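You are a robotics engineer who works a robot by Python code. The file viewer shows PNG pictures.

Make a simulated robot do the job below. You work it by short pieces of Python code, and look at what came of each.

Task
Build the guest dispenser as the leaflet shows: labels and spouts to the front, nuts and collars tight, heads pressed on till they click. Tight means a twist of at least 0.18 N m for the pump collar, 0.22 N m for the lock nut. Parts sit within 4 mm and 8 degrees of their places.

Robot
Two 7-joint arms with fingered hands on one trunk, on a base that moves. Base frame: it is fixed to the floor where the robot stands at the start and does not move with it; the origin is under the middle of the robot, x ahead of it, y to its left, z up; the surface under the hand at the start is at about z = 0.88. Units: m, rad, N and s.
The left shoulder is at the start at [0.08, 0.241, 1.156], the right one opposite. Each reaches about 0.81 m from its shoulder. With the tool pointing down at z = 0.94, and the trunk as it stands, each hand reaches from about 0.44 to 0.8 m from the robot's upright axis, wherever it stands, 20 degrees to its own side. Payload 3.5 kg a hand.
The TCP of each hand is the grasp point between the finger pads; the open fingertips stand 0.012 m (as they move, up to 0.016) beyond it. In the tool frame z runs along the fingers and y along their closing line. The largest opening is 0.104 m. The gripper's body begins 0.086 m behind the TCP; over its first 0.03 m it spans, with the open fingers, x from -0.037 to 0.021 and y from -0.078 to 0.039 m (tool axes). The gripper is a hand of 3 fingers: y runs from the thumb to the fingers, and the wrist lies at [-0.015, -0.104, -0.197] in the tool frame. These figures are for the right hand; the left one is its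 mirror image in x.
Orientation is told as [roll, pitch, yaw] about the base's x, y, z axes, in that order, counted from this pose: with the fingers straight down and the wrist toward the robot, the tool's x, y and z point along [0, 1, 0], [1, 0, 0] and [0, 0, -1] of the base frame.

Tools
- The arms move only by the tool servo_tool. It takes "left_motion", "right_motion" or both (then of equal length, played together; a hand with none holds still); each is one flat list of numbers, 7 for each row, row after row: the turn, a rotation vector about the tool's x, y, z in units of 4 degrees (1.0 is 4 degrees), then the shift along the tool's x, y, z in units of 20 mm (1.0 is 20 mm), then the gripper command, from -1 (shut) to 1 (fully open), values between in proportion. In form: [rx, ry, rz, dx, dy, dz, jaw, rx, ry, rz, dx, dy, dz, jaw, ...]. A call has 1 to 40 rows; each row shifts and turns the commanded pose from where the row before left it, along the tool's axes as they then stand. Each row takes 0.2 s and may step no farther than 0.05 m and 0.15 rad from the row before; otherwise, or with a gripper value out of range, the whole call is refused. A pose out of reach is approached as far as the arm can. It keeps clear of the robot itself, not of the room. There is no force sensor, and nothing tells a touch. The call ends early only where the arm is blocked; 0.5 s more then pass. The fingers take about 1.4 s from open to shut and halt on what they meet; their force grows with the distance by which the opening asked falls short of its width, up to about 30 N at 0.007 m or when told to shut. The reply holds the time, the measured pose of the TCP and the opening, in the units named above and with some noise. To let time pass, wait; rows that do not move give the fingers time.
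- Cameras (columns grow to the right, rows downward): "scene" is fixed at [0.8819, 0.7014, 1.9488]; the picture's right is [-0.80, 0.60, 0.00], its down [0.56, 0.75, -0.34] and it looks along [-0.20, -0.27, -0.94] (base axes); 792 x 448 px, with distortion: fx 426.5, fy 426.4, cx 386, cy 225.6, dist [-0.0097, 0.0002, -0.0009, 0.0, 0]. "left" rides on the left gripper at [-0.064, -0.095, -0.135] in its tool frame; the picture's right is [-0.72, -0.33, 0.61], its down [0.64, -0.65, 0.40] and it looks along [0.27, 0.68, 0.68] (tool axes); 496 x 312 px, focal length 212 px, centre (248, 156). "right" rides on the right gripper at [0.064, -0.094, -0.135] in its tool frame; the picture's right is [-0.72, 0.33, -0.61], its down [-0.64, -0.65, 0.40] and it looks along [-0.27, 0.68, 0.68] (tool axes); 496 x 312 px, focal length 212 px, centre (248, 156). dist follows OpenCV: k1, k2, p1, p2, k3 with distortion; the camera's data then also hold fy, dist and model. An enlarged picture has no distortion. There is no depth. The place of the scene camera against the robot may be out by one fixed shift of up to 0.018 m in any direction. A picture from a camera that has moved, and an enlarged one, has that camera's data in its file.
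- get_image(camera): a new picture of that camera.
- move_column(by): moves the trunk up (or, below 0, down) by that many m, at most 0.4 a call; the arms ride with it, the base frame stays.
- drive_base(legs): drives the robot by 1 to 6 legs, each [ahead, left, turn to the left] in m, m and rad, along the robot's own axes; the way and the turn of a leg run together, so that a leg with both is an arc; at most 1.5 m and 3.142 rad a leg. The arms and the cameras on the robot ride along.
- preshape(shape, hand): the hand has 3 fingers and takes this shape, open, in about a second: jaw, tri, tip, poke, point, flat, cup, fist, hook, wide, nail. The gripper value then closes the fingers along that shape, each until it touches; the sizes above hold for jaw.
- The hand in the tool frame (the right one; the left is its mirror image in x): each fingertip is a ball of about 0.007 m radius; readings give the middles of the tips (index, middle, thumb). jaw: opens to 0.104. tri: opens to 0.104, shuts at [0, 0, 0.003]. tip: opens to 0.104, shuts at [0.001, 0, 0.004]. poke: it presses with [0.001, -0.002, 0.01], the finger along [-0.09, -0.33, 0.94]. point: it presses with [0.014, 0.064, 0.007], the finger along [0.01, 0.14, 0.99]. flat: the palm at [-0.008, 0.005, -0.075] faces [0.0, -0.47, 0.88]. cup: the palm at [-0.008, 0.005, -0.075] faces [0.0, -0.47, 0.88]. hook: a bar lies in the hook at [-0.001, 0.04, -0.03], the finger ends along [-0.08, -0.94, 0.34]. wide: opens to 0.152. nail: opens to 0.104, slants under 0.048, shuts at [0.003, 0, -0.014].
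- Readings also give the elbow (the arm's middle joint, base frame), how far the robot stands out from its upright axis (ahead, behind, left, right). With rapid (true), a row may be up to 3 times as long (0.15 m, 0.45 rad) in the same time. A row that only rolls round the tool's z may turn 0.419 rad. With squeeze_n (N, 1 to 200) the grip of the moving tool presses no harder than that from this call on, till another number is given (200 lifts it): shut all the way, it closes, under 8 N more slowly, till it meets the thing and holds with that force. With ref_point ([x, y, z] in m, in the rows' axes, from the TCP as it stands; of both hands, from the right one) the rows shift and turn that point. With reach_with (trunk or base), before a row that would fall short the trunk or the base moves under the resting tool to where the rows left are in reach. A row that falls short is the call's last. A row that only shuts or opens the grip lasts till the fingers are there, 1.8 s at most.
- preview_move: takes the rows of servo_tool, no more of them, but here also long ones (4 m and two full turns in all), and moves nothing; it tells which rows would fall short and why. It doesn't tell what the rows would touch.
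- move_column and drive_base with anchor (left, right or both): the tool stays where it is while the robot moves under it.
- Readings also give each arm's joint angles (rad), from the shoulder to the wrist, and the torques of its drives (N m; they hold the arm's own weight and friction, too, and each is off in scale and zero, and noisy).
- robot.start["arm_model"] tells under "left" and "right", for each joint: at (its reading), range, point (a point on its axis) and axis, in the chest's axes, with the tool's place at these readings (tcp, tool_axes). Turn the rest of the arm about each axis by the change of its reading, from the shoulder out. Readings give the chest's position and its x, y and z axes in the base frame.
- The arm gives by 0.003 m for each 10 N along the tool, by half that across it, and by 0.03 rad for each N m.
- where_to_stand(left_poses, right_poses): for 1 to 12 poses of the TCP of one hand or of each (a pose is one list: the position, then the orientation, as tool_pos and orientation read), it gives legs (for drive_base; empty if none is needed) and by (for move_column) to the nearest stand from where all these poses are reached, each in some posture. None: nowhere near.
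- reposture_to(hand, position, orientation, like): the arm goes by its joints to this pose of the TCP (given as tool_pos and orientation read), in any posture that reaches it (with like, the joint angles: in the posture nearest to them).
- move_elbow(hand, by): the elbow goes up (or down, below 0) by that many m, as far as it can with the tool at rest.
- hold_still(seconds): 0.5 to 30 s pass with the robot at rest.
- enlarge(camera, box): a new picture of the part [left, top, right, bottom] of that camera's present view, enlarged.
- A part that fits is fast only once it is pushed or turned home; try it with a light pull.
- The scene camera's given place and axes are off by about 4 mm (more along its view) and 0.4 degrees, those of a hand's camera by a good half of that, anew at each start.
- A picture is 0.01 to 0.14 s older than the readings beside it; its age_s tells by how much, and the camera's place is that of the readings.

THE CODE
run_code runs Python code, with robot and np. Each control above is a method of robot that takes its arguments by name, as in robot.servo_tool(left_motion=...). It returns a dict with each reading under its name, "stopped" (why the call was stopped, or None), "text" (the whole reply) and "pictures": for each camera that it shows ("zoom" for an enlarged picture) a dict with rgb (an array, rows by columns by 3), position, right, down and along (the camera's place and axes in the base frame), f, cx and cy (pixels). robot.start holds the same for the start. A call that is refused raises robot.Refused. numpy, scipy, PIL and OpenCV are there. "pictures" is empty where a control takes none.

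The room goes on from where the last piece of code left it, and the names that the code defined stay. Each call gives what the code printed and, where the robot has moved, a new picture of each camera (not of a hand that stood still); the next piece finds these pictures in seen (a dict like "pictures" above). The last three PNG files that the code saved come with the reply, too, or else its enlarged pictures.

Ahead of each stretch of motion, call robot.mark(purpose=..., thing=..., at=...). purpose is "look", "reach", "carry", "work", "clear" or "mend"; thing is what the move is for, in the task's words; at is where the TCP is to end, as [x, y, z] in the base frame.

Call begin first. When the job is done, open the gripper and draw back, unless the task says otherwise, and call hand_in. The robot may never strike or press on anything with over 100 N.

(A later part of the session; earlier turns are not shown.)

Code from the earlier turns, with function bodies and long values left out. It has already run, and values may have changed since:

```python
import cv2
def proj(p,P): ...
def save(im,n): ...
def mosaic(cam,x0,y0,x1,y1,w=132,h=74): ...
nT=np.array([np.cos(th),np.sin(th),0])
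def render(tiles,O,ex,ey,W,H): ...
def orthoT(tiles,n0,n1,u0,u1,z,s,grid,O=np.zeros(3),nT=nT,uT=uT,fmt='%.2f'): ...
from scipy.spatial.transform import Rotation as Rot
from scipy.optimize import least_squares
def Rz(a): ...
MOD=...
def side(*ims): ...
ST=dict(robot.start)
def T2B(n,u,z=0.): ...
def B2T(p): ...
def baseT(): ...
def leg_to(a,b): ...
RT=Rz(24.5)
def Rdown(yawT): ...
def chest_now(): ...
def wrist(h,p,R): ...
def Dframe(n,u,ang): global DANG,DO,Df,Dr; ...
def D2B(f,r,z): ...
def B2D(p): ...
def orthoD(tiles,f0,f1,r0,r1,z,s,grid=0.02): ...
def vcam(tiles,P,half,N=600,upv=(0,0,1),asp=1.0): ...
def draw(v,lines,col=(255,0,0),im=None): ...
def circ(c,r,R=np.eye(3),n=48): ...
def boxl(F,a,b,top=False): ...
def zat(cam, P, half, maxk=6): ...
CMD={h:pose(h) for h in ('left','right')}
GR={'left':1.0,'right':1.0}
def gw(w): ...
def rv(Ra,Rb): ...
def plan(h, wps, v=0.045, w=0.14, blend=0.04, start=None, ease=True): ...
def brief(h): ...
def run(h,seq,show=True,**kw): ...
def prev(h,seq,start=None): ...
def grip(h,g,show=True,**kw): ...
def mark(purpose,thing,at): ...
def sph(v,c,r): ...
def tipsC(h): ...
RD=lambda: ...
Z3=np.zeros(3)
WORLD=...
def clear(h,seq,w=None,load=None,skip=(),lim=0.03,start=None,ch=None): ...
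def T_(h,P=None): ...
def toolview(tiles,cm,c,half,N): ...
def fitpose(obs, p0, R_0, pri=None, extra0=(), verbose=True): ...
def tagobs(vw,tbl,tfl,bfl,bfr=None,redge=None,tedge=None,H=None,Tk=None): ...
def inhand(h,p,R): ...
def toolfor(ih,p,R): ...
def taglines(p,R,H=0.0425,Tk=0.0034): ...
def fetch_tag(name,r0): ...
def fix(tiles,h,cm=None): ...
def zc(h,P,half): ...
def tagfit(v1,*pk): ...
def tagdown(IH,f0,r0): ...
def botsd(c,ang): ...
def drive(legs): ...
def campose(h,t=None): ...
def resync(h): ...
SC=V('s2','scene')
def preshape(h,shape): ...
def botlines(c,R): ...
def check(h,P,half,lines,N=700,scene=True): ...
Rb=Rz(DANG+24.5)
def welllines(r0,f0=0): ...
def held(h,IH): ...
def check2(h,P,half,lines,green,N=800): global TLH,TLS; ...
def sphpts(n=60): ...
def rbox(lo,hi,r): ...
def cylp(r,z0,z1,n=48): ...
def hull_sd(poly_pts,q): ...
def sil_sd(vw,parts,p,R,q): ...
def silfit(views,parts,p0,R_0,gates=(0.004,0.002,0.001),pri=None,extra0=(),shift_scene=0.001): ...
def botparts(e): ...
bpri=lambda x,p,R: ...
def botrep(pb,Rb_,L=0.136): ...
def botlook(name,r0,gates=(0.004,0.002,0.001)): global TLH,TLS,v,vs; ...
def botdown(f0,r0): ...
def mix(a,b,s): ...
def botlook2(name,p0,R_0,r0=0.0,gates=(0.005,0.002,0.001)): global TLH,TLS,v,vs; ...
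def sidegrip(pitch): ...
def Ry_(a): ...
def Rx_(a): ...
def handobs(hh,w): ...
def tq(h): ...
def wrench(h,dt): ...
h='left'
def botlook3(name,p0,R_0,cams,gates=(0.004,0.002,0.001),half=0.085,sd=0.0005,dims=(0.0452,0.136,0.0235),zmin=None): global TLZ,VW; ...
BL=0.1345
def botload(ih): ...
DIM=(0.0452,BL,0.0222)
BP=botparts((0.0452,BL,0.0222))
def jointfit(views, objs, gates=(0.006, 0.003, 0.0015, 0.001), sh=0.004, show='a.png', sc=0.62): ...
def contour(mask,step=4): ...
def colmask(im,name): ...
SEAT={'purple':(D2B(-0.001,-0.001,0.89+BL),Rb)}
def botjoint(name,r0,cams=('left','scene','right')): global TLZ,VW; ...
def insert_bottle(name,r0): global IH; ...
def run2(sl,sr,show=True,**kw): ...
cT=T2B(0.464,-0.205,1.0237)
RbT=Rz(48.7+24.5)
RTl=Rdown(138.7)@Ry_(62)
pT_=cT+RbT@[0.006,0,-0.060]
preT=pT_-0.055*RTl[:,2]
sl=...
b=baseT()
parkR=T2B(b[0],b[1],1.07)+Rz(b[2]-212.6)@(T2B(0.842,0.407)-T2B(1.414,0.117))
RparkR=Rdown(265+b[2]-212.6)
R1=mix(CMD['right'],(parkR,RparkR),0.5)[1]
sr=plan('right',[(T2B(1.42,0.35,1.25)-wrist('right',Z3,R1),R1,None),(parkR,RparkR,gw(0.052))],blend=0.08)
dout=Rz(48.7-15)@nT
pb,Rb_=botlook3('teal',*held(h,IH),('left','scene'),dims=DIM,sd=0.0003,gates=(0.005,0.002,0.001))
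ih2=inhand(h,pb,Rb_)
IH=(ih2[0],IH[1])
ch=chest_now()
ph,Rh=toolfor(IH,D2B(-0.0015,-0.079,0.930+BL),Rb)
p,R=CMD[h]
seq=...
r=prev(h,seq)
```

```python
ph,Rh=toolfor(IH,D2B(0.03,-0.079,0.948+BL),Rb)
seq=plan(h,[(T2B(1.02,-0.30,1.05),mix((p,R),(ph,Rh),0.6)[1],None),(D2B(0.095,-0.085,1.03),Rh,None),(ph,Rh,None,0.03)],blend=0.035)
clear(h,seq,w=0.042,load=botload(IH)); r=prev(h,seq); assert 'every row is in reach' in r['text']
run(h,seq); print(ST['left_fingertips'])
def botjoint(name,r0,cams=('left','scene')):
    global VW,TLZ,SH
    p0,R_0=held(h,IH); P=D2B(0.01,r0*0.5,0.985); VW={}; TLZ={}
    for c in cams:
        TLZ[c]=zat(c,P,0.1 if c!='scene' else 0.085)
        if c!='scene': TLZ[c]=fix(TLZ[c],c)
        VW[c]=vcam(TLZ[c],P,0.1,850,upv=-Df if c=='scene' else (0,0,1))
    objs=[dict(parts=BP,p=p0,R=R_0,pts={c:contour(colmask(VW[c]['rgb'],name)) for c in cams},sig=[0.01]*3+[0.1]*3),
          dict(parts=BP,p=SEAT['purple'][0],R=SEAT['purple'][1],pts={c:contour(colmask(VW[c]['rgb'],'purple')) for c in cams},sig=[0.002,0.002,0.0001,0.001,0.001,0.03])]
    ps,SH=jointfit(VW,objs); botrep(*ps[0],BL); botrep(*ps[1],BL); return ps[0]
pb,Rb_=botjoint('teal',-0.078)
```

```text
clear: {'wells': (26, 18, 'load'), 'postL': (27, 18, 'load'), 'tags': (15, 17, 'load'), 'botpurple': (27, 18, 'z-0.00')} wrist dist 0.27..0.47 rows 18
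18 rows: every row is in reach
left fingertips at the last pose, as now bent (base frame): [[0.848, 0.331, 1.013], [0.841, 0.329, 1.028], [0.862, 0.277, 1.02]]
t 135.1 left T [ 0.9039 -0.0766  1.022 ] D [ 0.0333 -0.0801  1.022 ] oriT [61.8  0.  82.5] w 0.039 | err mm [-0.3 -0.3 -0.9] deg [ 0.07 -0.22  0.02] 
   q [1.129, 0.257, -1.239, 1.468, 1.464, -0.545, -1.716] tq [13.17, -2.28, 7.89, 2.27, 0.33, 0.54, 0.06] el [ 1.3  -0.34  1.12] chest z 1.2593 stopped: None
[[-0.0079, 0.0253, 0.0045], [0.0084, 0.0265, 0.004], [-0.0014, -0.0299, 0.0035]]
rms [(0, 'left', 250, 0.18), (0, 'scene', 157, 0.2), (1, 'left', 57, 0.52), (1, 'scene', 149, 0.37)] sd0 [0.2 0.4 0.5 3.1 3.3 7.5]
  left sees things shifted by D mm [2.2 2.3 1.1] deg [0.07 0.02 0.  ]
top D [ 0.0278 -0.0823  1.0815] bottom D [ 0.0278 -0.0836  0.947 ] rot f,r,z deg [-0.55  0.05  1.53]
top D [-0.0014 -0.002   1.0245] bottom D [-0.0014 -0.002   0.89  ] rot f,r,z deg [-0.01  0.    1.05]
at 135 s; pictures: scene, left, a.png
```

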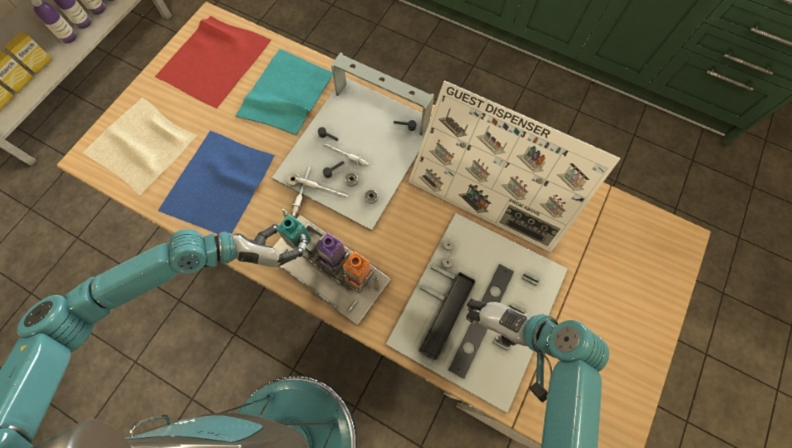

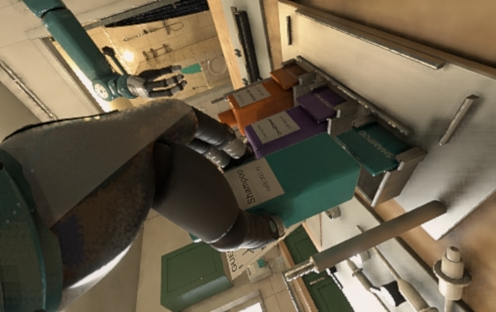

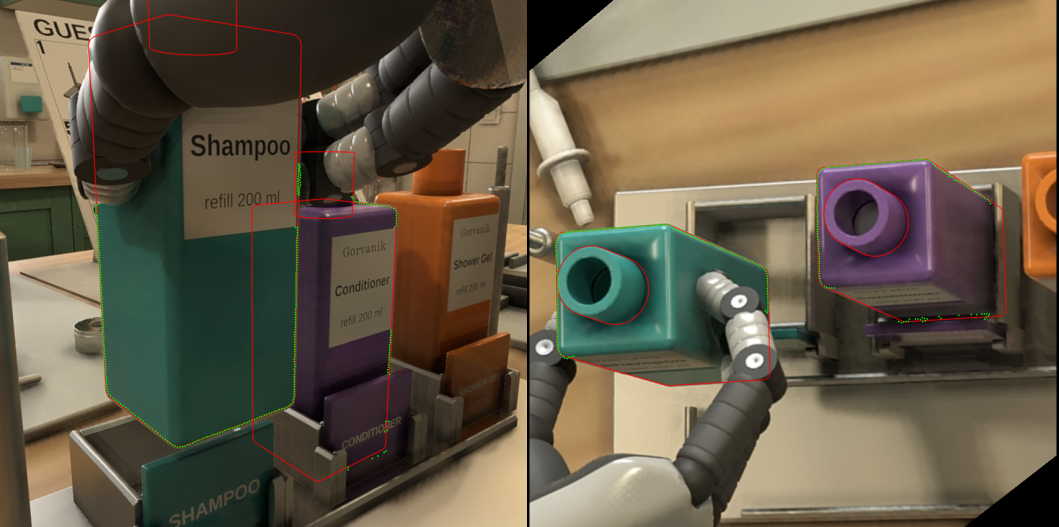

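```python
CMD[h]=(CMD[h][0]-SH[h][:3],CMD[h][1]); IH=inhand(h,pb,Rb_)
seq=plan(h,[(*toolfor(IH,D2B(0.015,-0.079,0.945+BL),Rb),None,0.015),(*toolfor(IH,D2B(-0.0012,-0.079,0.942+BL),Rb),None,0.012),(*toolfor(IH,D2B(-0.0012,-0.079,0.9245+BL),Rb),None,0.008)],blend=0.003)
clear(h,seq,w=0.042,load=botload(IH)); run(h,seq); print(ST['left_fingertips'])
pb,Rb_=botjoint('teal',-0.078)
save(side(*[orthoD(TLZ[c],-0.04,0.045,-0.078-0.041,-0.078+0.041,0.920,0.00015,0.006) for c in TLZ]),'b.png')
```

```text
clear: {'wells': (2, 5, 'load'), 'postL': (9, 3, 'z-0.01'), 'tags': (5, 4, 'load'), 'botpurple': (7, 5, 'z-0.02')} wrist dist 0.48..0.51 rows 5
t 136.4 left T [ 0.8769 -0.0684  0.9999] D [ 0.0054 -0.0755  0.9999] oriT [62.1 -0.3 80.8] w 0.0382 | err mm [3.4 2.4 0.6] deg [-0.22  0.03 -0.17] 
   q [1.093, 0.136, -1.182, 1.244, 1.628, -0.585, -2.0] tq [13.1, -3.36, 7.11, 2.44, 0.54, 0.48, 0.06] el [ 1.28 -0.31  1.1 ] chest z 1.2593 stopped: None
[[-0.0088, 0.0265, 0.0045], [0.0091, 0.0267, 0.0035], [-0.0014, -0.0299, 0.0035]]
rms [(0, 'left', 164, 0.28), (0, 'scene', 150, 0.35), (1, 'left', 49, 0.57), (1, 'scene', 148, 0.29)] sd0 [0.2 0.5 0.7 4.4 3.4 8. ]
  left sees things shifted by D mm [-1.  -1.2 -1.5] deg [ 0.09 -0.17 -0.11]
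top D [-3.0000e-04 -7.7000e-02  1.0605e+00] bottom D [ 2.00e-04 -7.85e-02  9.26e-01] rot f,r,z deg [-0.61 -0.21 -0.16]
top D [-0.0013 -0.0018  1.0245] bottom D [-0.0013 -0.0018  0.89  ] rot f,r,z deg [-0.   -0.01  0.95]
at 136 s; pictures: scene, left, a.png, b.png
```

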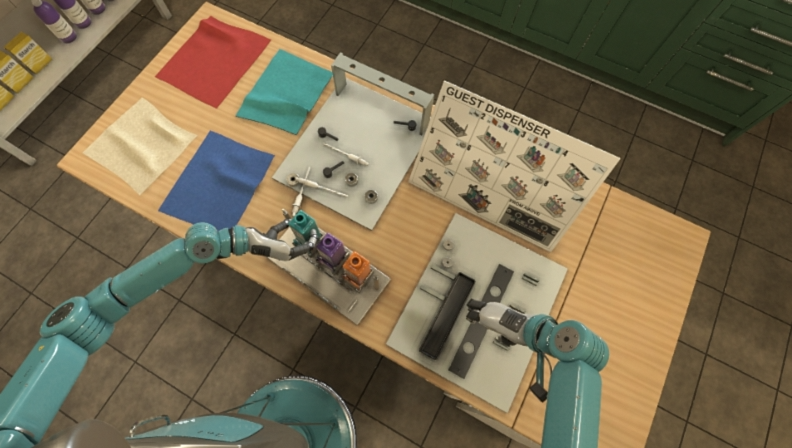

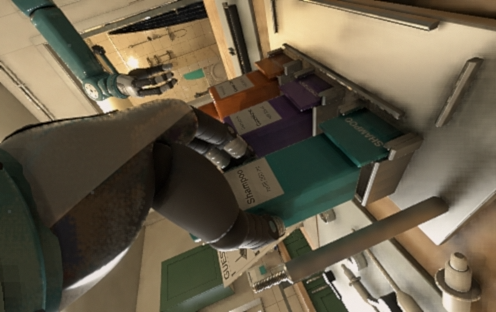

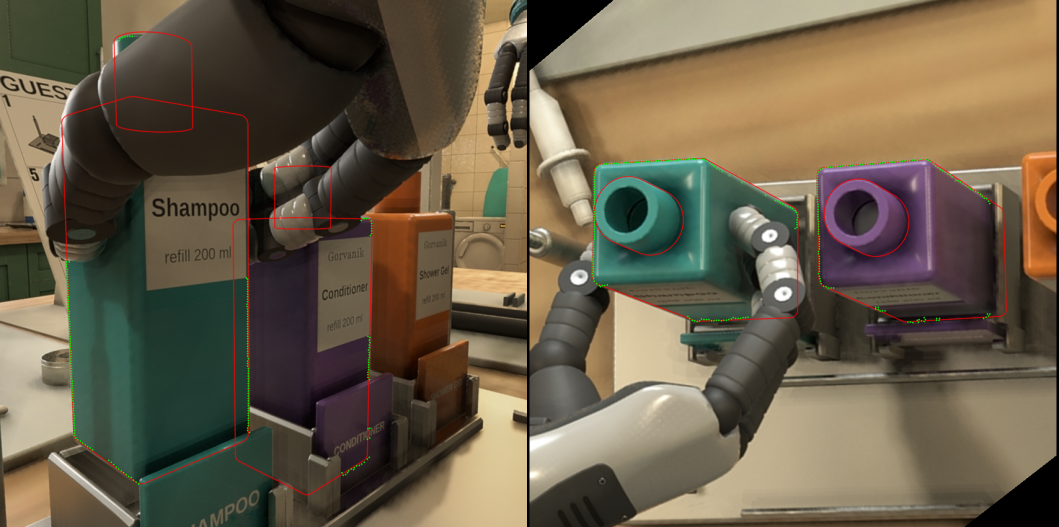

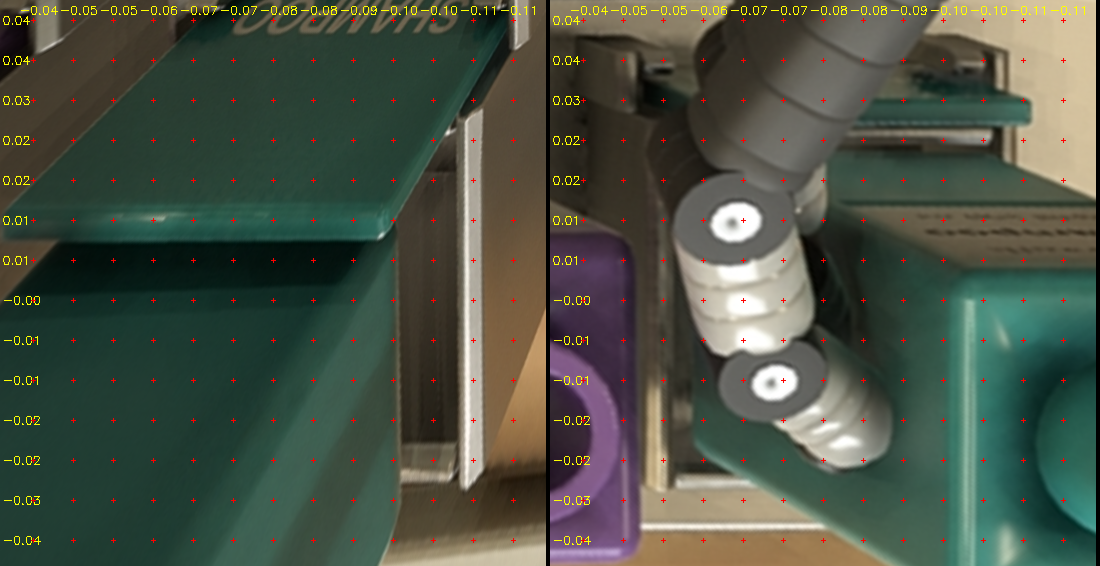

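```python
CMD[h]=(CMD[h][0]-SH[h][:3],CMD[h][1]); IH=inhand(h,pb,Rb_); t0=tq(h); f0,r1=-0.0009,-0.079
run(h,plan(h,[(*toolfor(IH,D2B(f0,r1,0.9235+BL),Rb),None,0.003),(*toolfor(IH,D2B(f0,r1,0.9145+BL),Rb),None,0.004)],blend=0.0005)); F=wrench(h,tq(h)-t0); print(ST[h+'_fingertips'],F)
pb,Rb_=botjoint('teal',-0.078); b=B2D(pb-Rb_[:,2]*BL)
if b[2]<0.9175 and F[0][2]<5:
    t0=tq(h); run(h,plan(h,[(*toolfor(IH,D2B(f0,r1,0.8905+BL),Rb),None,0.009)])); print(ST[h+'_fingertips'],wrench(h,tq(h)-t0))
    pb,Rb_=botjoint('teal',-0.078)
```

```text
t 137.5 left T [ 0.8765 -0.0703  0.9882] D [ 0.0053 -0.0774  0.9882] oriT [61.9 -1.1 80.9] w 0.0382 | err mm [ 2.8  0.6 -1.1] deg [ 0.   -0.25 -0.21] 
   q [1.061, 0.124, -1.161, 1.21, 1.658, -0.588, -2.066] tq [12.9, -2.6, 6.54, 2.8, 0.56, 0.46, 0.07] el [ 1.29 -0.3   1.09] chest z 1.2593 stopped: None
[[-0.0088, 0.0265, 0.0045], [0.0091, 0.0267, 0.0035], [-0.0014, -0.0299, 0.0035]] (array([-2.3, -0.8, -0.1]), array([ 0.1 , -0.15, -0.26]))
rms [(0, 'left', 102, 0.54), (0, 'scene', 143, 0.48), (1, 'left', 60, 0.45), (1, 'scene', 145, 0.29)] sd0 [0.2 0.6 1.1 6.  4.2 9.8]
  left sees things shifted by D mm [4.7 3.3 9.2] deg [ 0.14 -0.16 -0.15]
top D [-3.0000e-04 -7.9100e-02  1.0439e+00] bottom D [-0.0051 -0.0845  0.9096] rot f,r,z deg [-2.28  2.02 -0.06]
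top D [-0.0013 -0.0018  1.0245] bottom D [-0.0013 -0.0018  0.89  ] rot f,r,z deg [ 0.   -0.02  0.85]
t 138.8 left T [ 0.8756 -0.0691  0.9656] D [ 0.0042 -0.0764  0.9656] oriT [62.2 -1.1 80.8] w 0.0382 | err mm [1.9 1.8 0.3] deg [-0.   -0.02 -0.27] 
   q [1.016, 0.098, -1.138, 1.148, 1.686, -0.59, -2.166] tq [11.27, -2.97, 4.64, 2.25, 0.4, 0.11, 0.17] el [ 1.29 -0.3   1.08] chest z 1.2576 stopped: None
[[-0.0088, 0.0245, 0.0039], [0.0091, 0.0267, 0.0035], [-0.0005, -0.031, 0.0026]] (array([ 2.3, -1.8,  3.9]), array([ 0.11,  0.05, -0.22]))
rms [(0, 'left', 96, 0.4), (0, 'scene', 162, 0.41), (1, 'left', 36, 0.36), (1, 'scene', 125, 0.34)] sd0 [0.2 0.6 0.7 8.9 4.1 9.2]
  left sees things shifted by D mm [-0.1 -0.4 -1.8] deg [-0.02 -0.01 -0.1 ]
top D [-0.0016 -0.0777  1.0266] bottom D [ 4.000e-04 -7.970e-02  8.921e-01] rot f,r,z deg [-0.83 -0.86 -0.59]
top D [-0.0012 -0.0011  1.0245] bottom D [-0.0012 -0.0011  0.89  ] rot f,r,z deg [-0.   -0.    1.23]
at 139 s; pictures: scene, left, a.png
```

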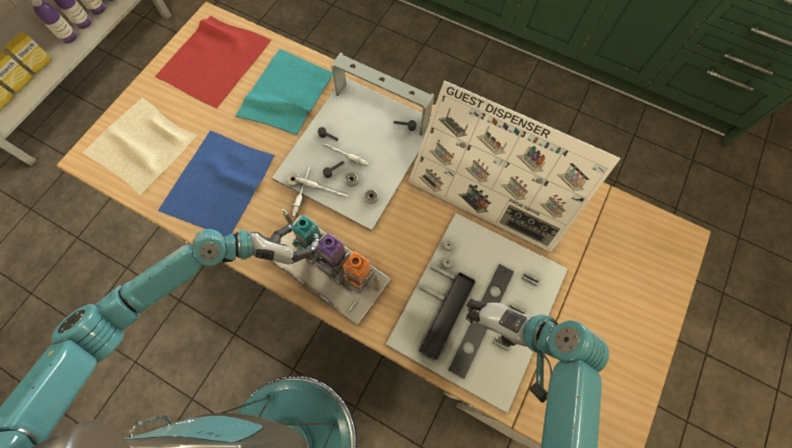

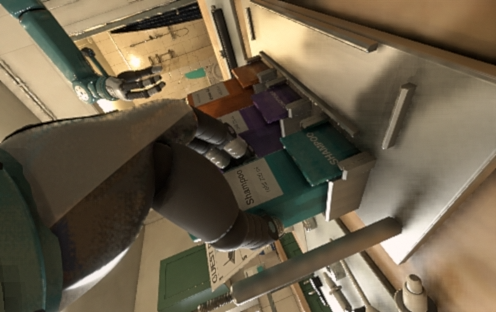

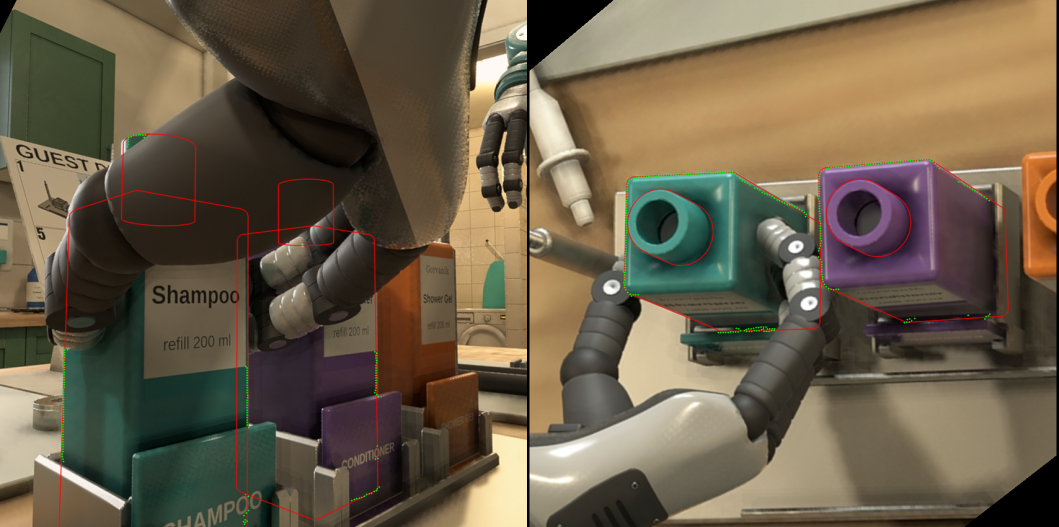

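```python
WORLD['botteal']=botsd(D2B(0,-0.079,0),DANG)
mark('clear','teal bottle',D2B(0.16,-0.14,1.08))
grip(h,gw(0.052),show=False); print(ST['left_fingertips'])
p,R=CMD[h]
seq=plan(h,[(p-0.06*R[:,2],None,None,0.025),(D2B(0.16,-0.14,1.08),None,gw(0.06))],blend=0.02); clear(h,seq); r=prev(h,seq); assert 'every row is in reach' in r['text']
run(h,seq)
h='right'; mark('reach','lock bar',T2B(0.841,0.4065,0.885))
preshape(h,'nail')
TLS=zat('scene',D2B(0,0,1.0),0.13)
tlL=fix(zat('left',D2B(0,0,1.0),0.15),'left')
save(np.vstack([orthoD(TLS,-0.03,0.03,-0.16,0.16,z,0.0002,0.02) for z in (1.0245,1.035)]+[vcam(tlL,D2B(0,-0.01,0.99),0.16,1600,asp=0.4)['rgb']]),'a.png')
```

```text
[[-0.0092, 0.0336, 0.0031], [0.008, 0.0339, 0.0036], [-0.0003, -0.035, 0.0024]]
clear: {'postL': (7, 1, 'z-0.01'), 'tags': (24, 1, 'z-0.01'), 'botpurple': (2, 1, 'z-0.03'), 'botteal': (3, 1, 'z0.00')} wrist dist 0.36..0.51 rows 8
8 rows: every row is in reach
left fingertips at the last pose, as now bent (base frame): [[0.986, 0.318, 1.07], [0.978, 0.316, 1.085], [1.001, 0.252, 1.077]]
t 142.1 left T [ 1.0243 -0.1505  1.0782] D [ 0.1624 -0.1375  1.0782] oriT [61.9 -1.  81. ] w 0.059 | err mm [ 2.7  2.1 -1.8] deg [-0.09 -0.34 -0.1 ] 
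   q [1.079, 0.723, -1.119, 2.019, 1.52, -0.62, -1.583] tq [9.92, 1.75, 7.77, 1.31, 0.51, 0.45, 0.01] el [ 1.41 -0.43  1.13] chest z 1.2575 stopped: None
nail [[0.0007, 0.0567, 0.0033], [-0.0089, -0.0042, -0.0428], [-0.0006, -0.0579, 0.0026]] 0.0908
at 145 s; pictures: scene, right, left, a.png
```

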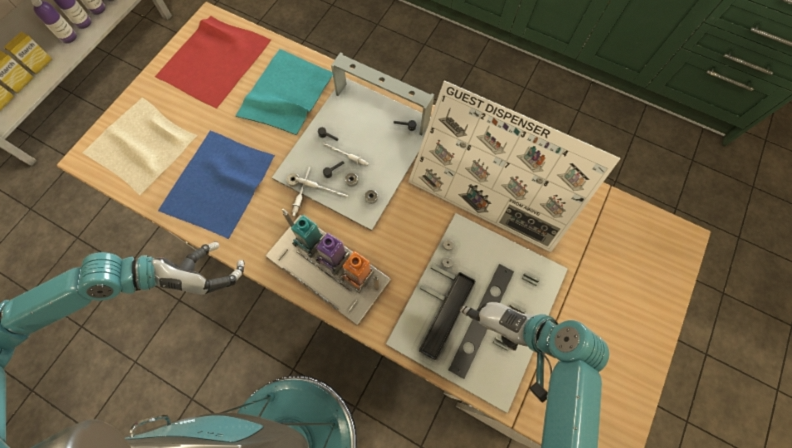

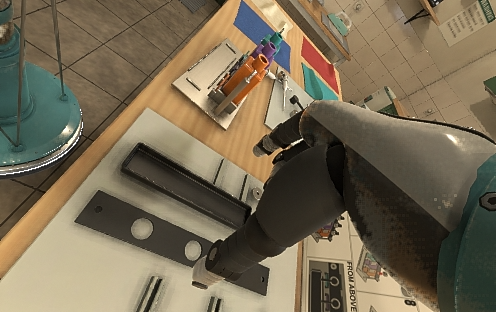

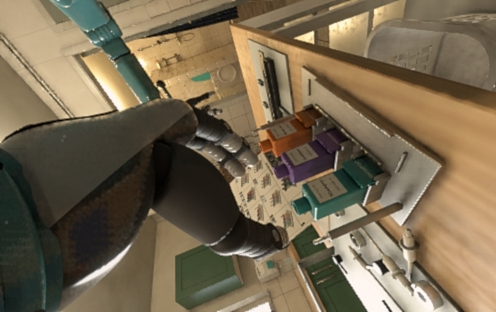

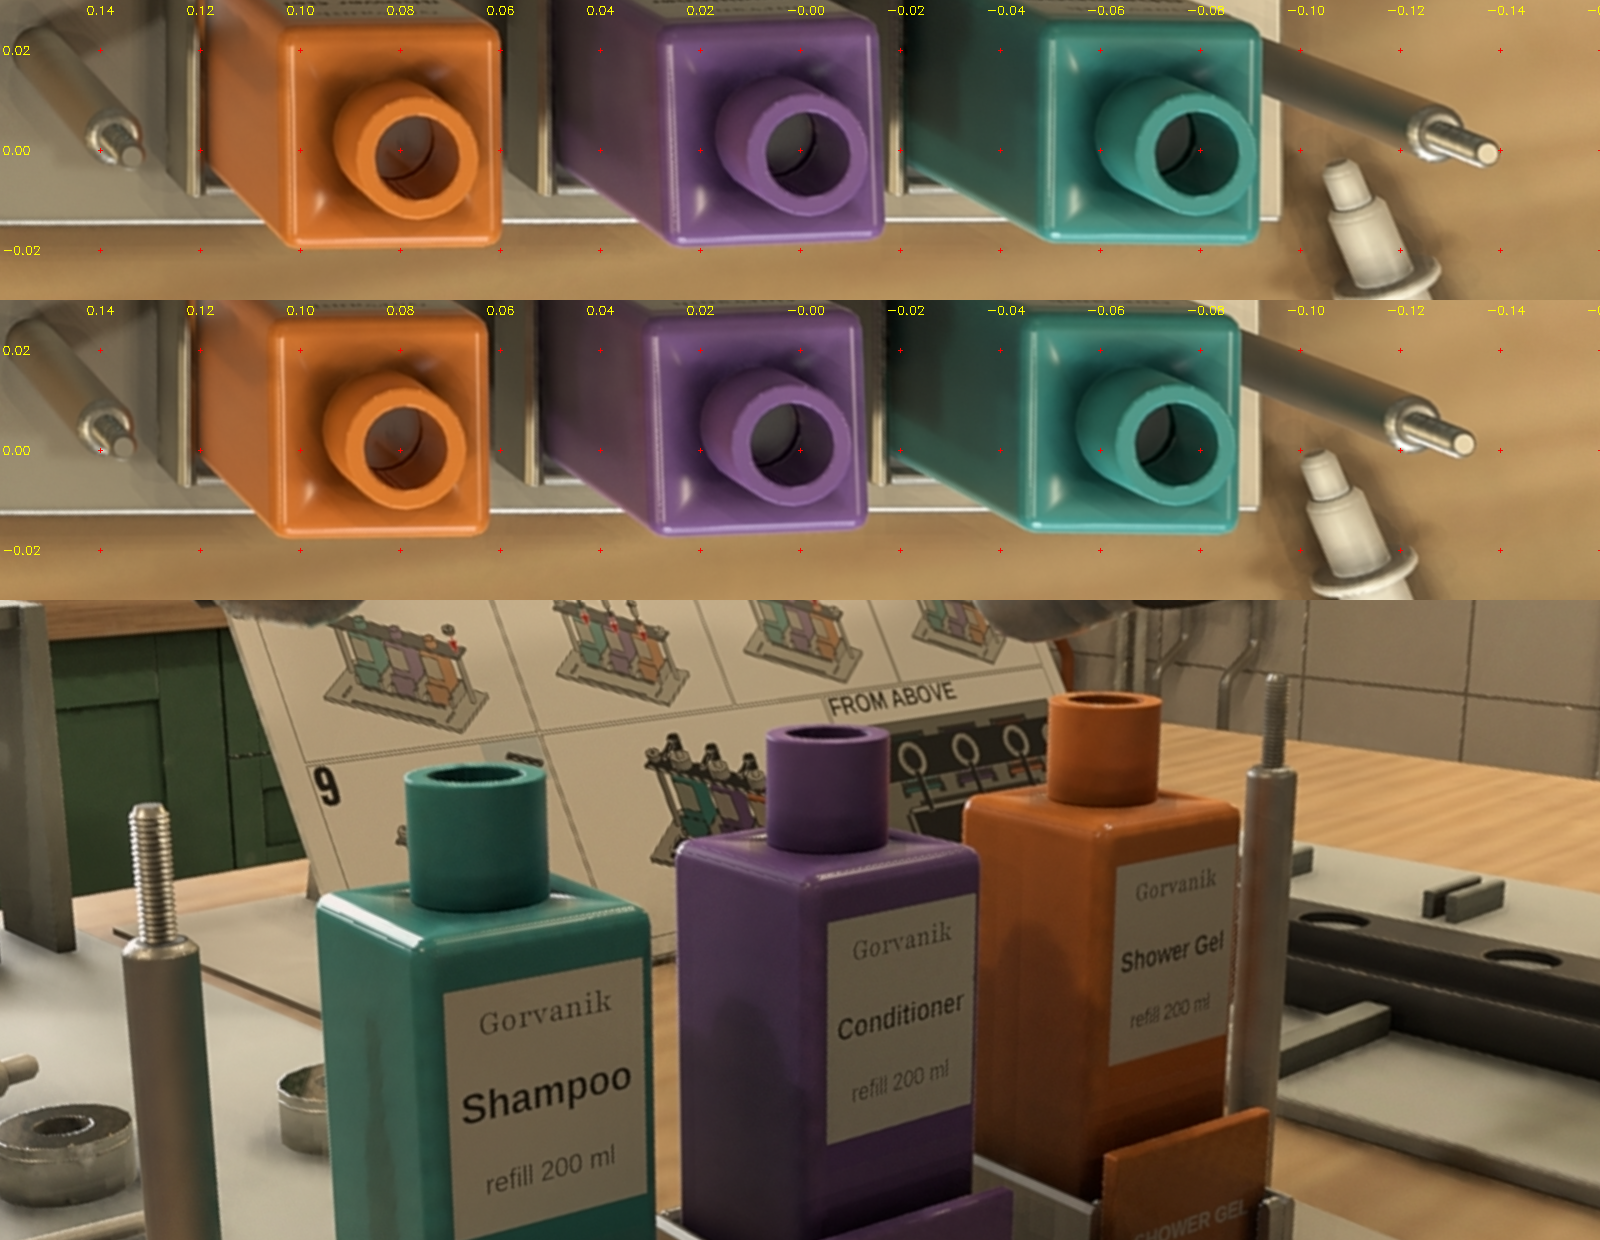

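```python
SC2=zat('scene',T2B(0.84,0.38,0.892),0.16)
pbar=T2B(0.841,0.4066,0.892)
seq=plan(h,[(pbar+[0,0,0.07],Rdown(270),gw(0.048)),(pbar+[0,0,0.022],None,None,0.025)],blend=0.03)
clear(h,seq); r=prev(h,seq); assert 'every row is in reach' in r['text']
run(h,seq); print(ST['right_fingertips'])
tl=zat(h,pbar+[0,0,0.012],0.045); tlc=fix(tl,h); print('reported minus commanded cam T',((B2T(tl[0]['position'])-B2T(tlc[0]['position']))*1000).round(1))
v=vcam(tlc,pbar+[0,0,0.012],0.045,900)
def barlines(p,R,T=0.004):
    F=lambda x,y,z:p+R@np.array([x,y,z])  # origin top centre, x across, y along, z up
    return boxl(F,(-0.021,-0.1475,-T),(0.021,0.1475,0))+[circ(F(0,y,0),rr,R) for y,rr in((0,0.0138),(0.078,0.0138),(-0.078,0.0138),(0.1352,0.004),(-0.1352,0.004))]
Rbar0=Rz(24.5+90)
save(draw(v,[sph(v,t,0.007) for t in tipsC(h)]+barlines(pbar,Rbar0)),'a.png')
save(np.rot90(orthoT(SC,0.68,1.0,0.34,0.45,0.892,0.0002,0.02),-1).copy(),'b.png')
```

```text
clear: {'table': (14, 7, 'z0.00')} wrist dist 0.47..0.54 rows 7
7 rows: every row is in reach
right fingertips at the last pose, as now bent (base frame): [[0.62, 0.665, 0.912], [0.586, 0.718, 0.961], [0.571, 0.774, 0.913]]
t 149.6 right T [0.8397 0.408  0.9106] D [-0.094   0.3919  0.9106] oriT [ -0.    0.1 -89.9] w 0.0511 | err mm [-1.3  1.4 -3.4] deg [0.05 0.02 0.07] 
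   q [0.867, 1.375, -1.145, 0.909, 2.356, -1.3, -1.82] tq [6.37, 13.28, 3.63, -0.61, 0.28, -0.12, -0.02] el [1.08 0.48 1.2 ] chest z 1.2576 stopped: None
[[0.001, 0.0301, -0.0128], [-0.0099, -0.0028, -0.0473], [-0.0004, -0.0306, -0.0114]]
reported minus commanded cam T [ 0.3  3.1 -4.2]
at 150 s; pictures: scene, right, a.png, b.png
```

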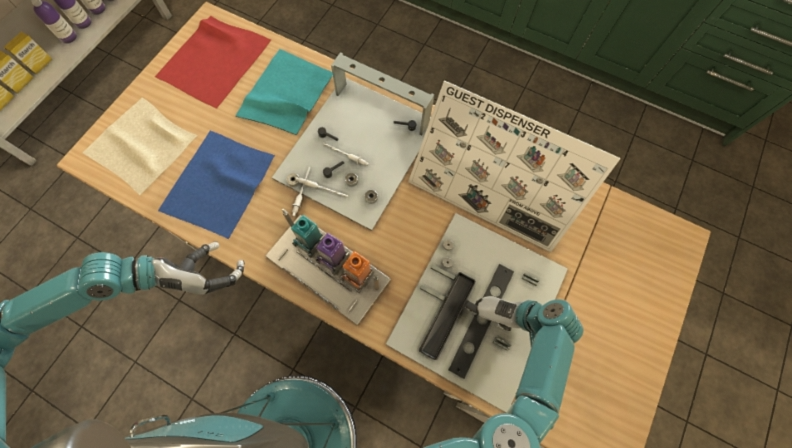

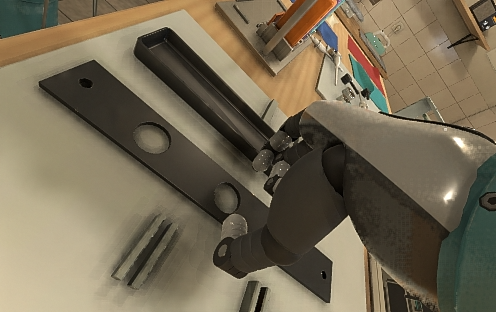

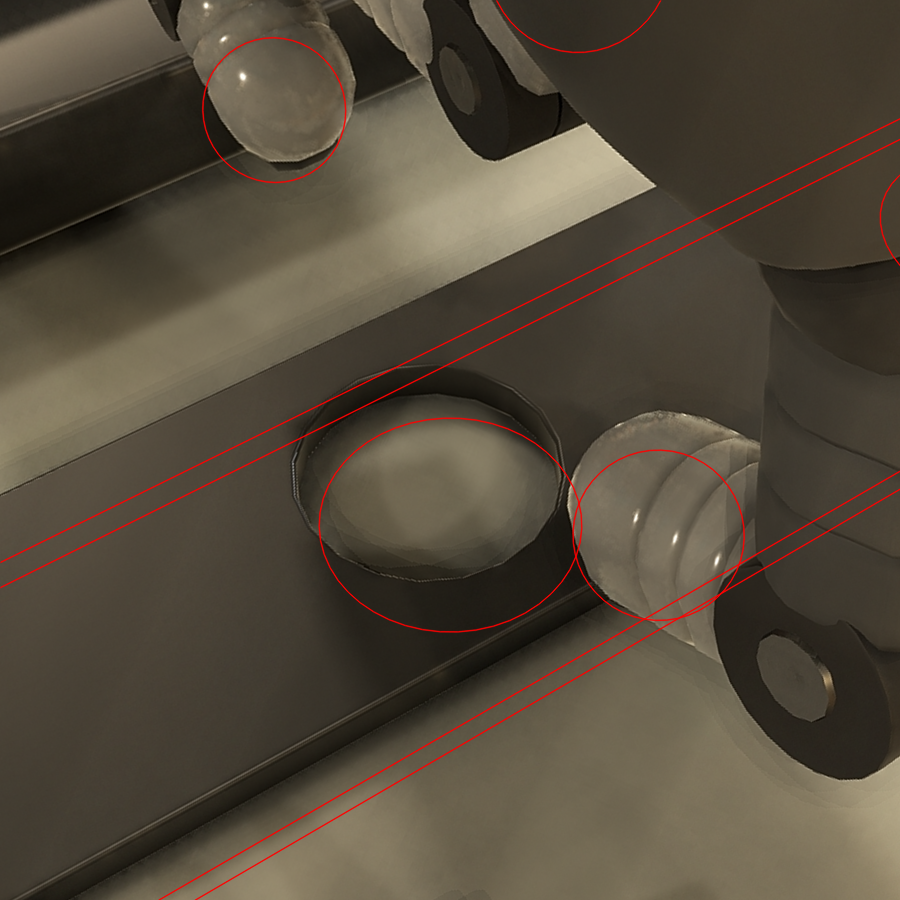

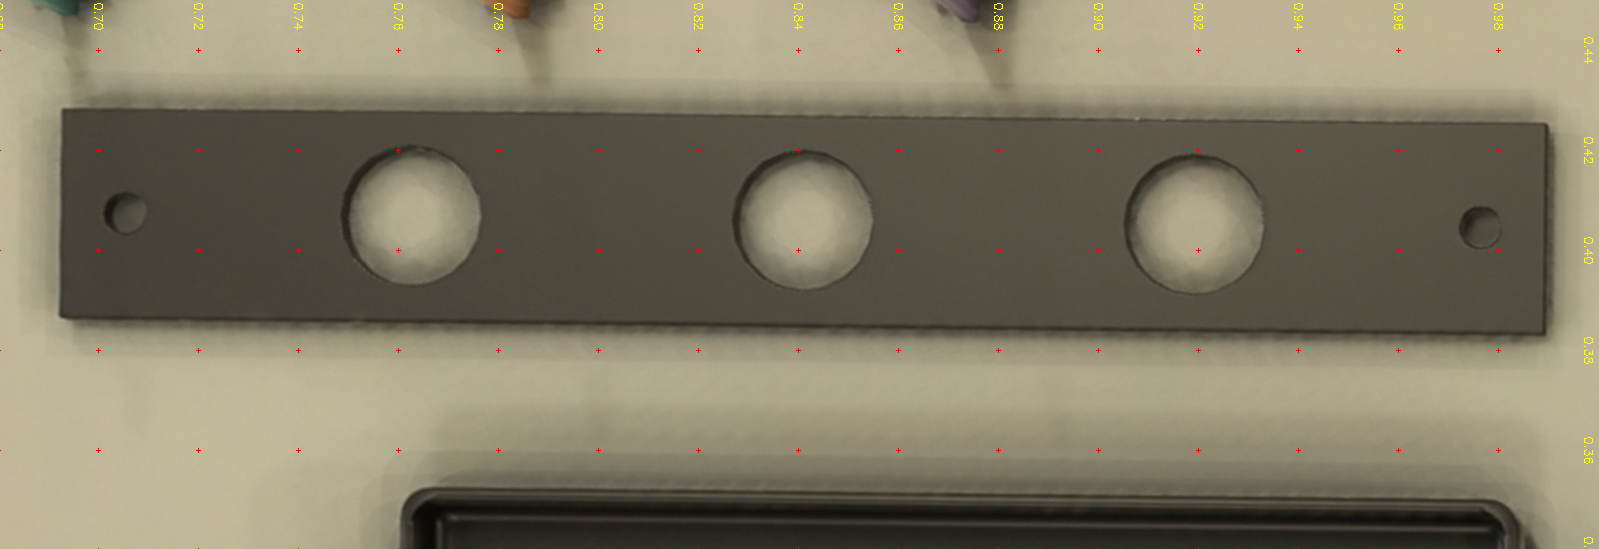

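```python
BAR0=T2B(0.8408,0.406,0.8925); Rbar0=Rz(24.5+90-0.6)
def edgefit(views,curves,p0,R_0,pri_sig=(0.01,0.01,0.01,0.1,0.1,0.1),steps=(0.006,0.003,0.0012),show='a.png',sc=1.0,shift=0.0,verbose=True):
    # curves: list of (Nx3 model polyline, closed?, cams or None, polarity or 0). Edge search along normals.
    x=np.zeros(6+3*len(views)); cams=list(views)
    G={c:cv2.GaussianBlur(cv2.cvtColor(views[c]['rgb'],cv2.COLOR_RGB2LAB).astype(np.float32),(0,0),1.2) for c in cams}
    def tf(x,c=None): return p0+x[:3]+(0 if c is None else x[6+3*cams.index(c):][:3]),Rot.from_rotvec(x[3:6]).as_matrix()@R_0
    for st in steps:
        M=[]
        for c in cams:
            vw=views[c]; p,R=tf(x,c); H,W=vw['rgb'].shape[:2]
            for pts,cs,pol in curves:
                if cs is not None and c not in cs: continue
                Pw=p+pts@R.T; q=proj(vw,Pw); t=np.gradient(q,axis=0); t/=np.linalg.norm(t,axis=1,keepdims=True)+1e-9; nn=np.stack([t[:,1],-t[:,0]],1)
                ms=((Pw-vw['position'])@vw['along'])/vw['f']; L=int(np.ceil(st/ms.mean()))+1; s=np.arange(-L,L+1)
                X=(q[:,None]+nn[:,None]*s[None,:,None]).astype(np.float32); ok=(X[...,0].min(1)>1)&(X[...,1].min(1)>1)&(X[...,0].max(1)<W-2)&(X[...,1].max(1)<H-2)
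                I=cv2.remap(G[c],X[...,0].copy(),X[...,1].copy(),cv2.INTER_LINEAR); d=np.gradient(I,axis=1)
                g=np.linalg.norm(d*[1,1.5,1.5],axis=2) if pol==0 else np.maximum(pol*d[...,0],0)
                ok&=I[...,0].min(1)>0.5
                j=(g*np.exp(-0.5*(s/(0.9*L))**2)).argmax(1); gm=g[np.arange(len(j)),j]; ok&=(gm>1.0)&(j>0)&(j<2*L)
                for i in np.where(ok)[0]:
                    a,b,cc=g[i,j[i]-1:j[i]+2]; dd=np.clip(0.5*(a-cc)/(a-2*b+cc-1e-9),-1,1); M.append((c,pts[i],q[i]+nn[i]*(s[j[i]]+dd),nn[i],ms[i]))
        grp={c:[np.array([m[k] for m in M if m[0]==c]) for k in (1,2,3,4)] for c in cams if any(m[0]==c for m in M)}
        def err(x): return np.concatenate([((proj(views[c],tf(x,c)[0]+a@tf(x,c)[1].T)-b)*n).sum(1)*m for c,(a,b,n,m) in grp.items()])
        def res(x):
            e=err(x)/(st/6); e=np.sign(e)*np.sqrt(np.log1p(e*e))*(st/6)/0.0003/2.5
            return np.r_[e,x[:6]/np.array(pri_sig),np.concatenate([x[6+3*k:][:3]/(1e-6 if (shift==0 or k==0) else shift) for k in range(len(cams))])]
        s_=least_squares(res,x,x_scale=0.001,max_nfev=25); x=s_.x
    e=err(x)
    if verbose: print('n',len(e),'inl',int((np.abs(e)<0.0005).sum()),'d D mm',(RD().T@x[:3]*1000).round(2),'deg',np.degrees(RD().T@x[3:6]).round(2),'sd',(np.sqrt(np.diag(np.linalg.pinv(s_.jac.T@s_.jac)))[:6]*1000).round(1),'shifts',{c:(RD().T@x[6+3*k:][:3]*1000).round(1) for k,c in enumerate(cams) if k and shift})
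    if show:
        ims=[]
        for c in cams:
            p,R=tf(x,c); im=draw(views[c],[p+pts@R.T for pts,cs,_ in curves if cs is None or c in cs])
            if c in grp:
                for a in grp[c][1]: cv2.circle(im,(int(round(a[0])),int(round(a[1]))),1,(0,255,0),-1)
            ims.append(im)
        im=side(*ims) if ims[0].shape[1]<1.5*ims[0].shape[0] else np.vstack(ims)
        save(cv2.resize(im,None,fx=sc,fy=sc,interpolation=cv2.INTER_AREA) if sc!=1 else im,show)
    edgefit.x=x
    return tf(x)
def seg(a,b,n=30): return np.linspace(np.array(a,float),np.array(b,float),n)
def barcurves(cs=None):
    return [(circ((0,y,0),rr,n=n),cs,0) for y,rr,n in((0,0.014,40),(0.078,0.014,40),(-0.078,0.014,40),(0.1355,0.00425,24),(-0.1355,0.00425,24))]
tlw=fix(mosaic(h,0,0,400,312,w=110,h=70),h)
def flat(tiles,P,halfx,halfy,s,ex):
    # virtual camera looking straight down from the real camera's place, framing a horizontal patch round P
    o=np.array(tiles[0]['position']); dz=o[2]-P[2]; ex=np.array(ex,float); ey=np.cross([0,0,-1.],ex); W=int(2*halfx/s);H=int(2*halfy/s)
    O=np.array(P)-ex*halfx-ey*halfy; im=render(tiles,O,ex*s,ey*s,W,H).copy()
    return dict(rgb=im,position=o,right=ex,down=ey,along=np.array([0,0,-1.]),f=dz/s,cx=(o-O)@ex/s,cy=(o-O)@ey/s)
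vv=flat(tlw,BAR0,0.16,0.035,0.0002,nT)
ed=[(seg((0.021,-0.148,0),(0.021,0.148,0),80),None,0),(seg((-0.021,0.1485,0),(0.021,0.1485,0),15),None,0)]
print(B2T(BAR0+Rbar0@[0.021,0.148,0]))
pa,Ra=edgefit({'right':vv},barcurves()+ed[1:],BAR0,Rbar0,pri_sig=(0.01,0.01,0.01,0.004,0.004,0.01),steps=(0.007,0.004,0.002,0.001)); print(B2T(pa-BAR0)*1000)
```

```text
[0.69302802 0.42854867 0.8925    ]
n 121 inl 80 d D mm [ 1.1  -1.69  5.68] deg [ 0.04 -0.06 -0.31] sd [0.3 0.4 0.3 3.7 2.8 4.8] shifts {}
[ 0.87130294 -1.82128613  5.67907106]
at 150 s; pictures: a.png
```

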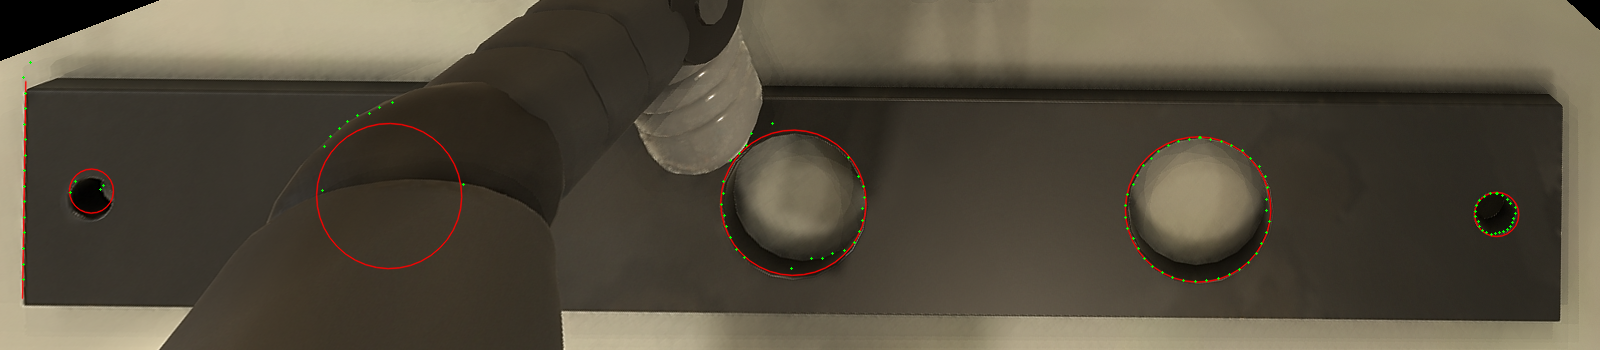

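```python
CMD[h]=(CMD[h][0]+T2B(-0.0008,0.0024,-0.0048),CMD[h][1]); t0=tq(h)
pg=T2B(0.8408,0.4064,0.8835); mark('reach','lock bar',pg)
run(h,plan(h,[(pg+[0,0,0.012],Rdown(269.4),None,0.008),(pg,None,None,0.005)],blend=0.002)); print(ST['right_fingertips'],wrench(h,tq(h)-t0))
tlc=zc(h,BAR0,0.045); v=vcam(tlc,BAR0+[0,0,0.004],0.045,800)
vs=vcam(zat('scene',BAR0,0.06),BAR0,0.06,800,upv=-nT)
save(side(draw(v,barlines(BAR0,Rbar0)),vs['rgb']),'a.png')
```

```text
t 151.1 right T [0.8409 0.4037 0.8875] D [-0.0922  0.3878  0.8875] oriT [  0.2   0.  -90.4] w 0.0491 | err mm [ 0.1 -2.7  4. ] deg [ 0.07 -0.16  0.15] 
   q [0.826, 1.333, -1.145, 0.871, 2.375, -1.265, -1.854] tq [7.23, 13.69, 3.72, -1.22, 0.29, -0.24, -0.01] el [1.08 0.47 1.19] chest z 1.2575 stopped: None
[[0.001, 0.0314, -0.0128], [-0.0099, -0.0028, -0.0473], [0.0001, -0.0321, -0.014]] (array([ 0.5, -0.7, -1.8]), array([-0.03,  0.08, -0.05]))
at 151 s; pictures: scene, right, a.png
```

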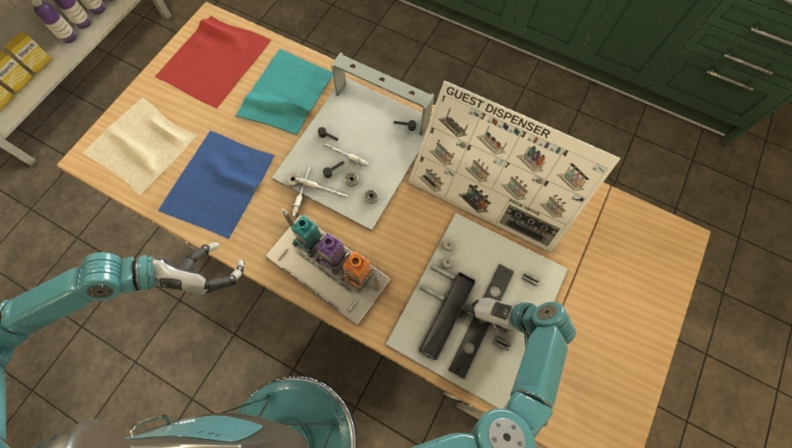

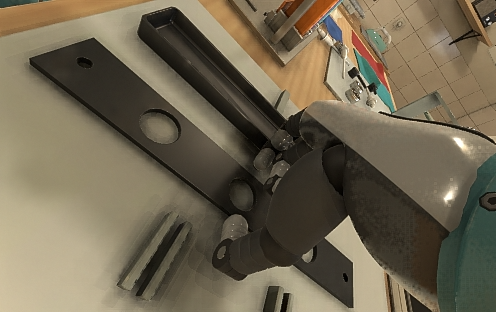

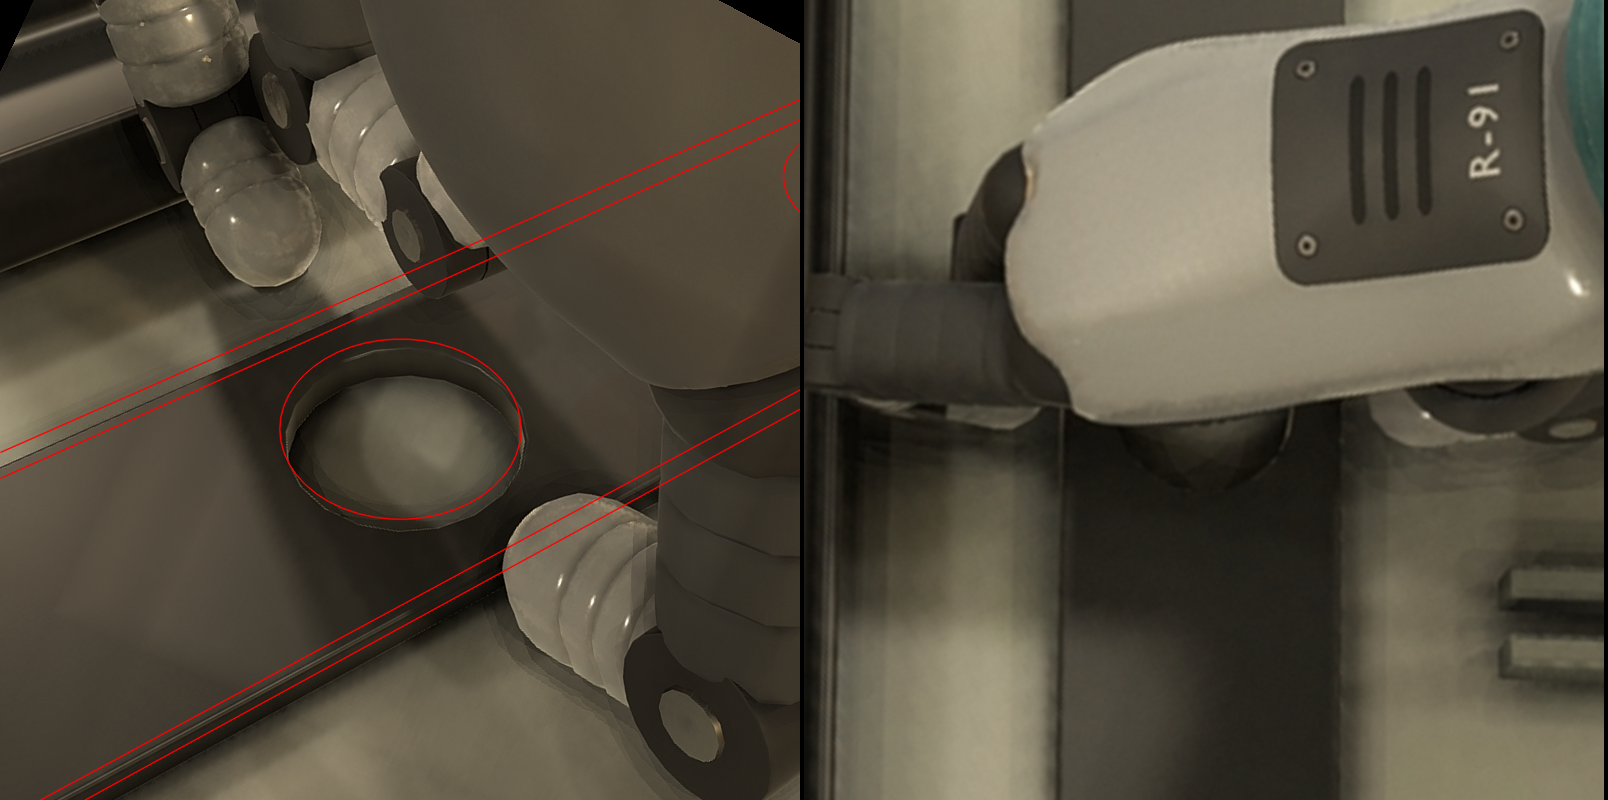

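```python
t0=tq(h); pg=pg+T2B(0,0.0008,-0.004)
run(h,[(pg+[0,0,0.002],CMD[h][1],GR[h]),(pg,CMD[h][1],GR[h])]); print(ST['right_fingertips'],wrench(h,tq(h)-t0))
tlc=zc(h,BAR0,0.045); v=vcam(tlc,BAR0+[0,0,0.004],0.045,700)
save(draw(v,barlines(BAR0,Rbar0)),'a.png')
```

```text
t 152.0 right T [0.8402 0.4057 0.8832] D [-0.0932  0.3897  0.8832] oriT [  0.1   0.  -90.5] w 0.0491 | err mm [-0.6 -1.5  3.7] deg [ 0.02 -0.05  0.1 ] 
   q [0.82, 1.321, -1.143, 0.85, 2.377, -1.267, -1.866] tq [7.23, 13.3, 3.38, -1.34, 0.29, -0.3, -0.07] el [1.08 0.47 1.19] chest z 1.2575 stopped: None
[[0.0011, 0.0305, -0.014], [-0.0099, -0.0028, -0.0473], [0.0001, -0.0321, -0.014]] (array([-0.1,  0. ,  0.6]), array([ 0.07,  0.03, -0.07]))
at 152 s; pictures: scene, right, a.png
```

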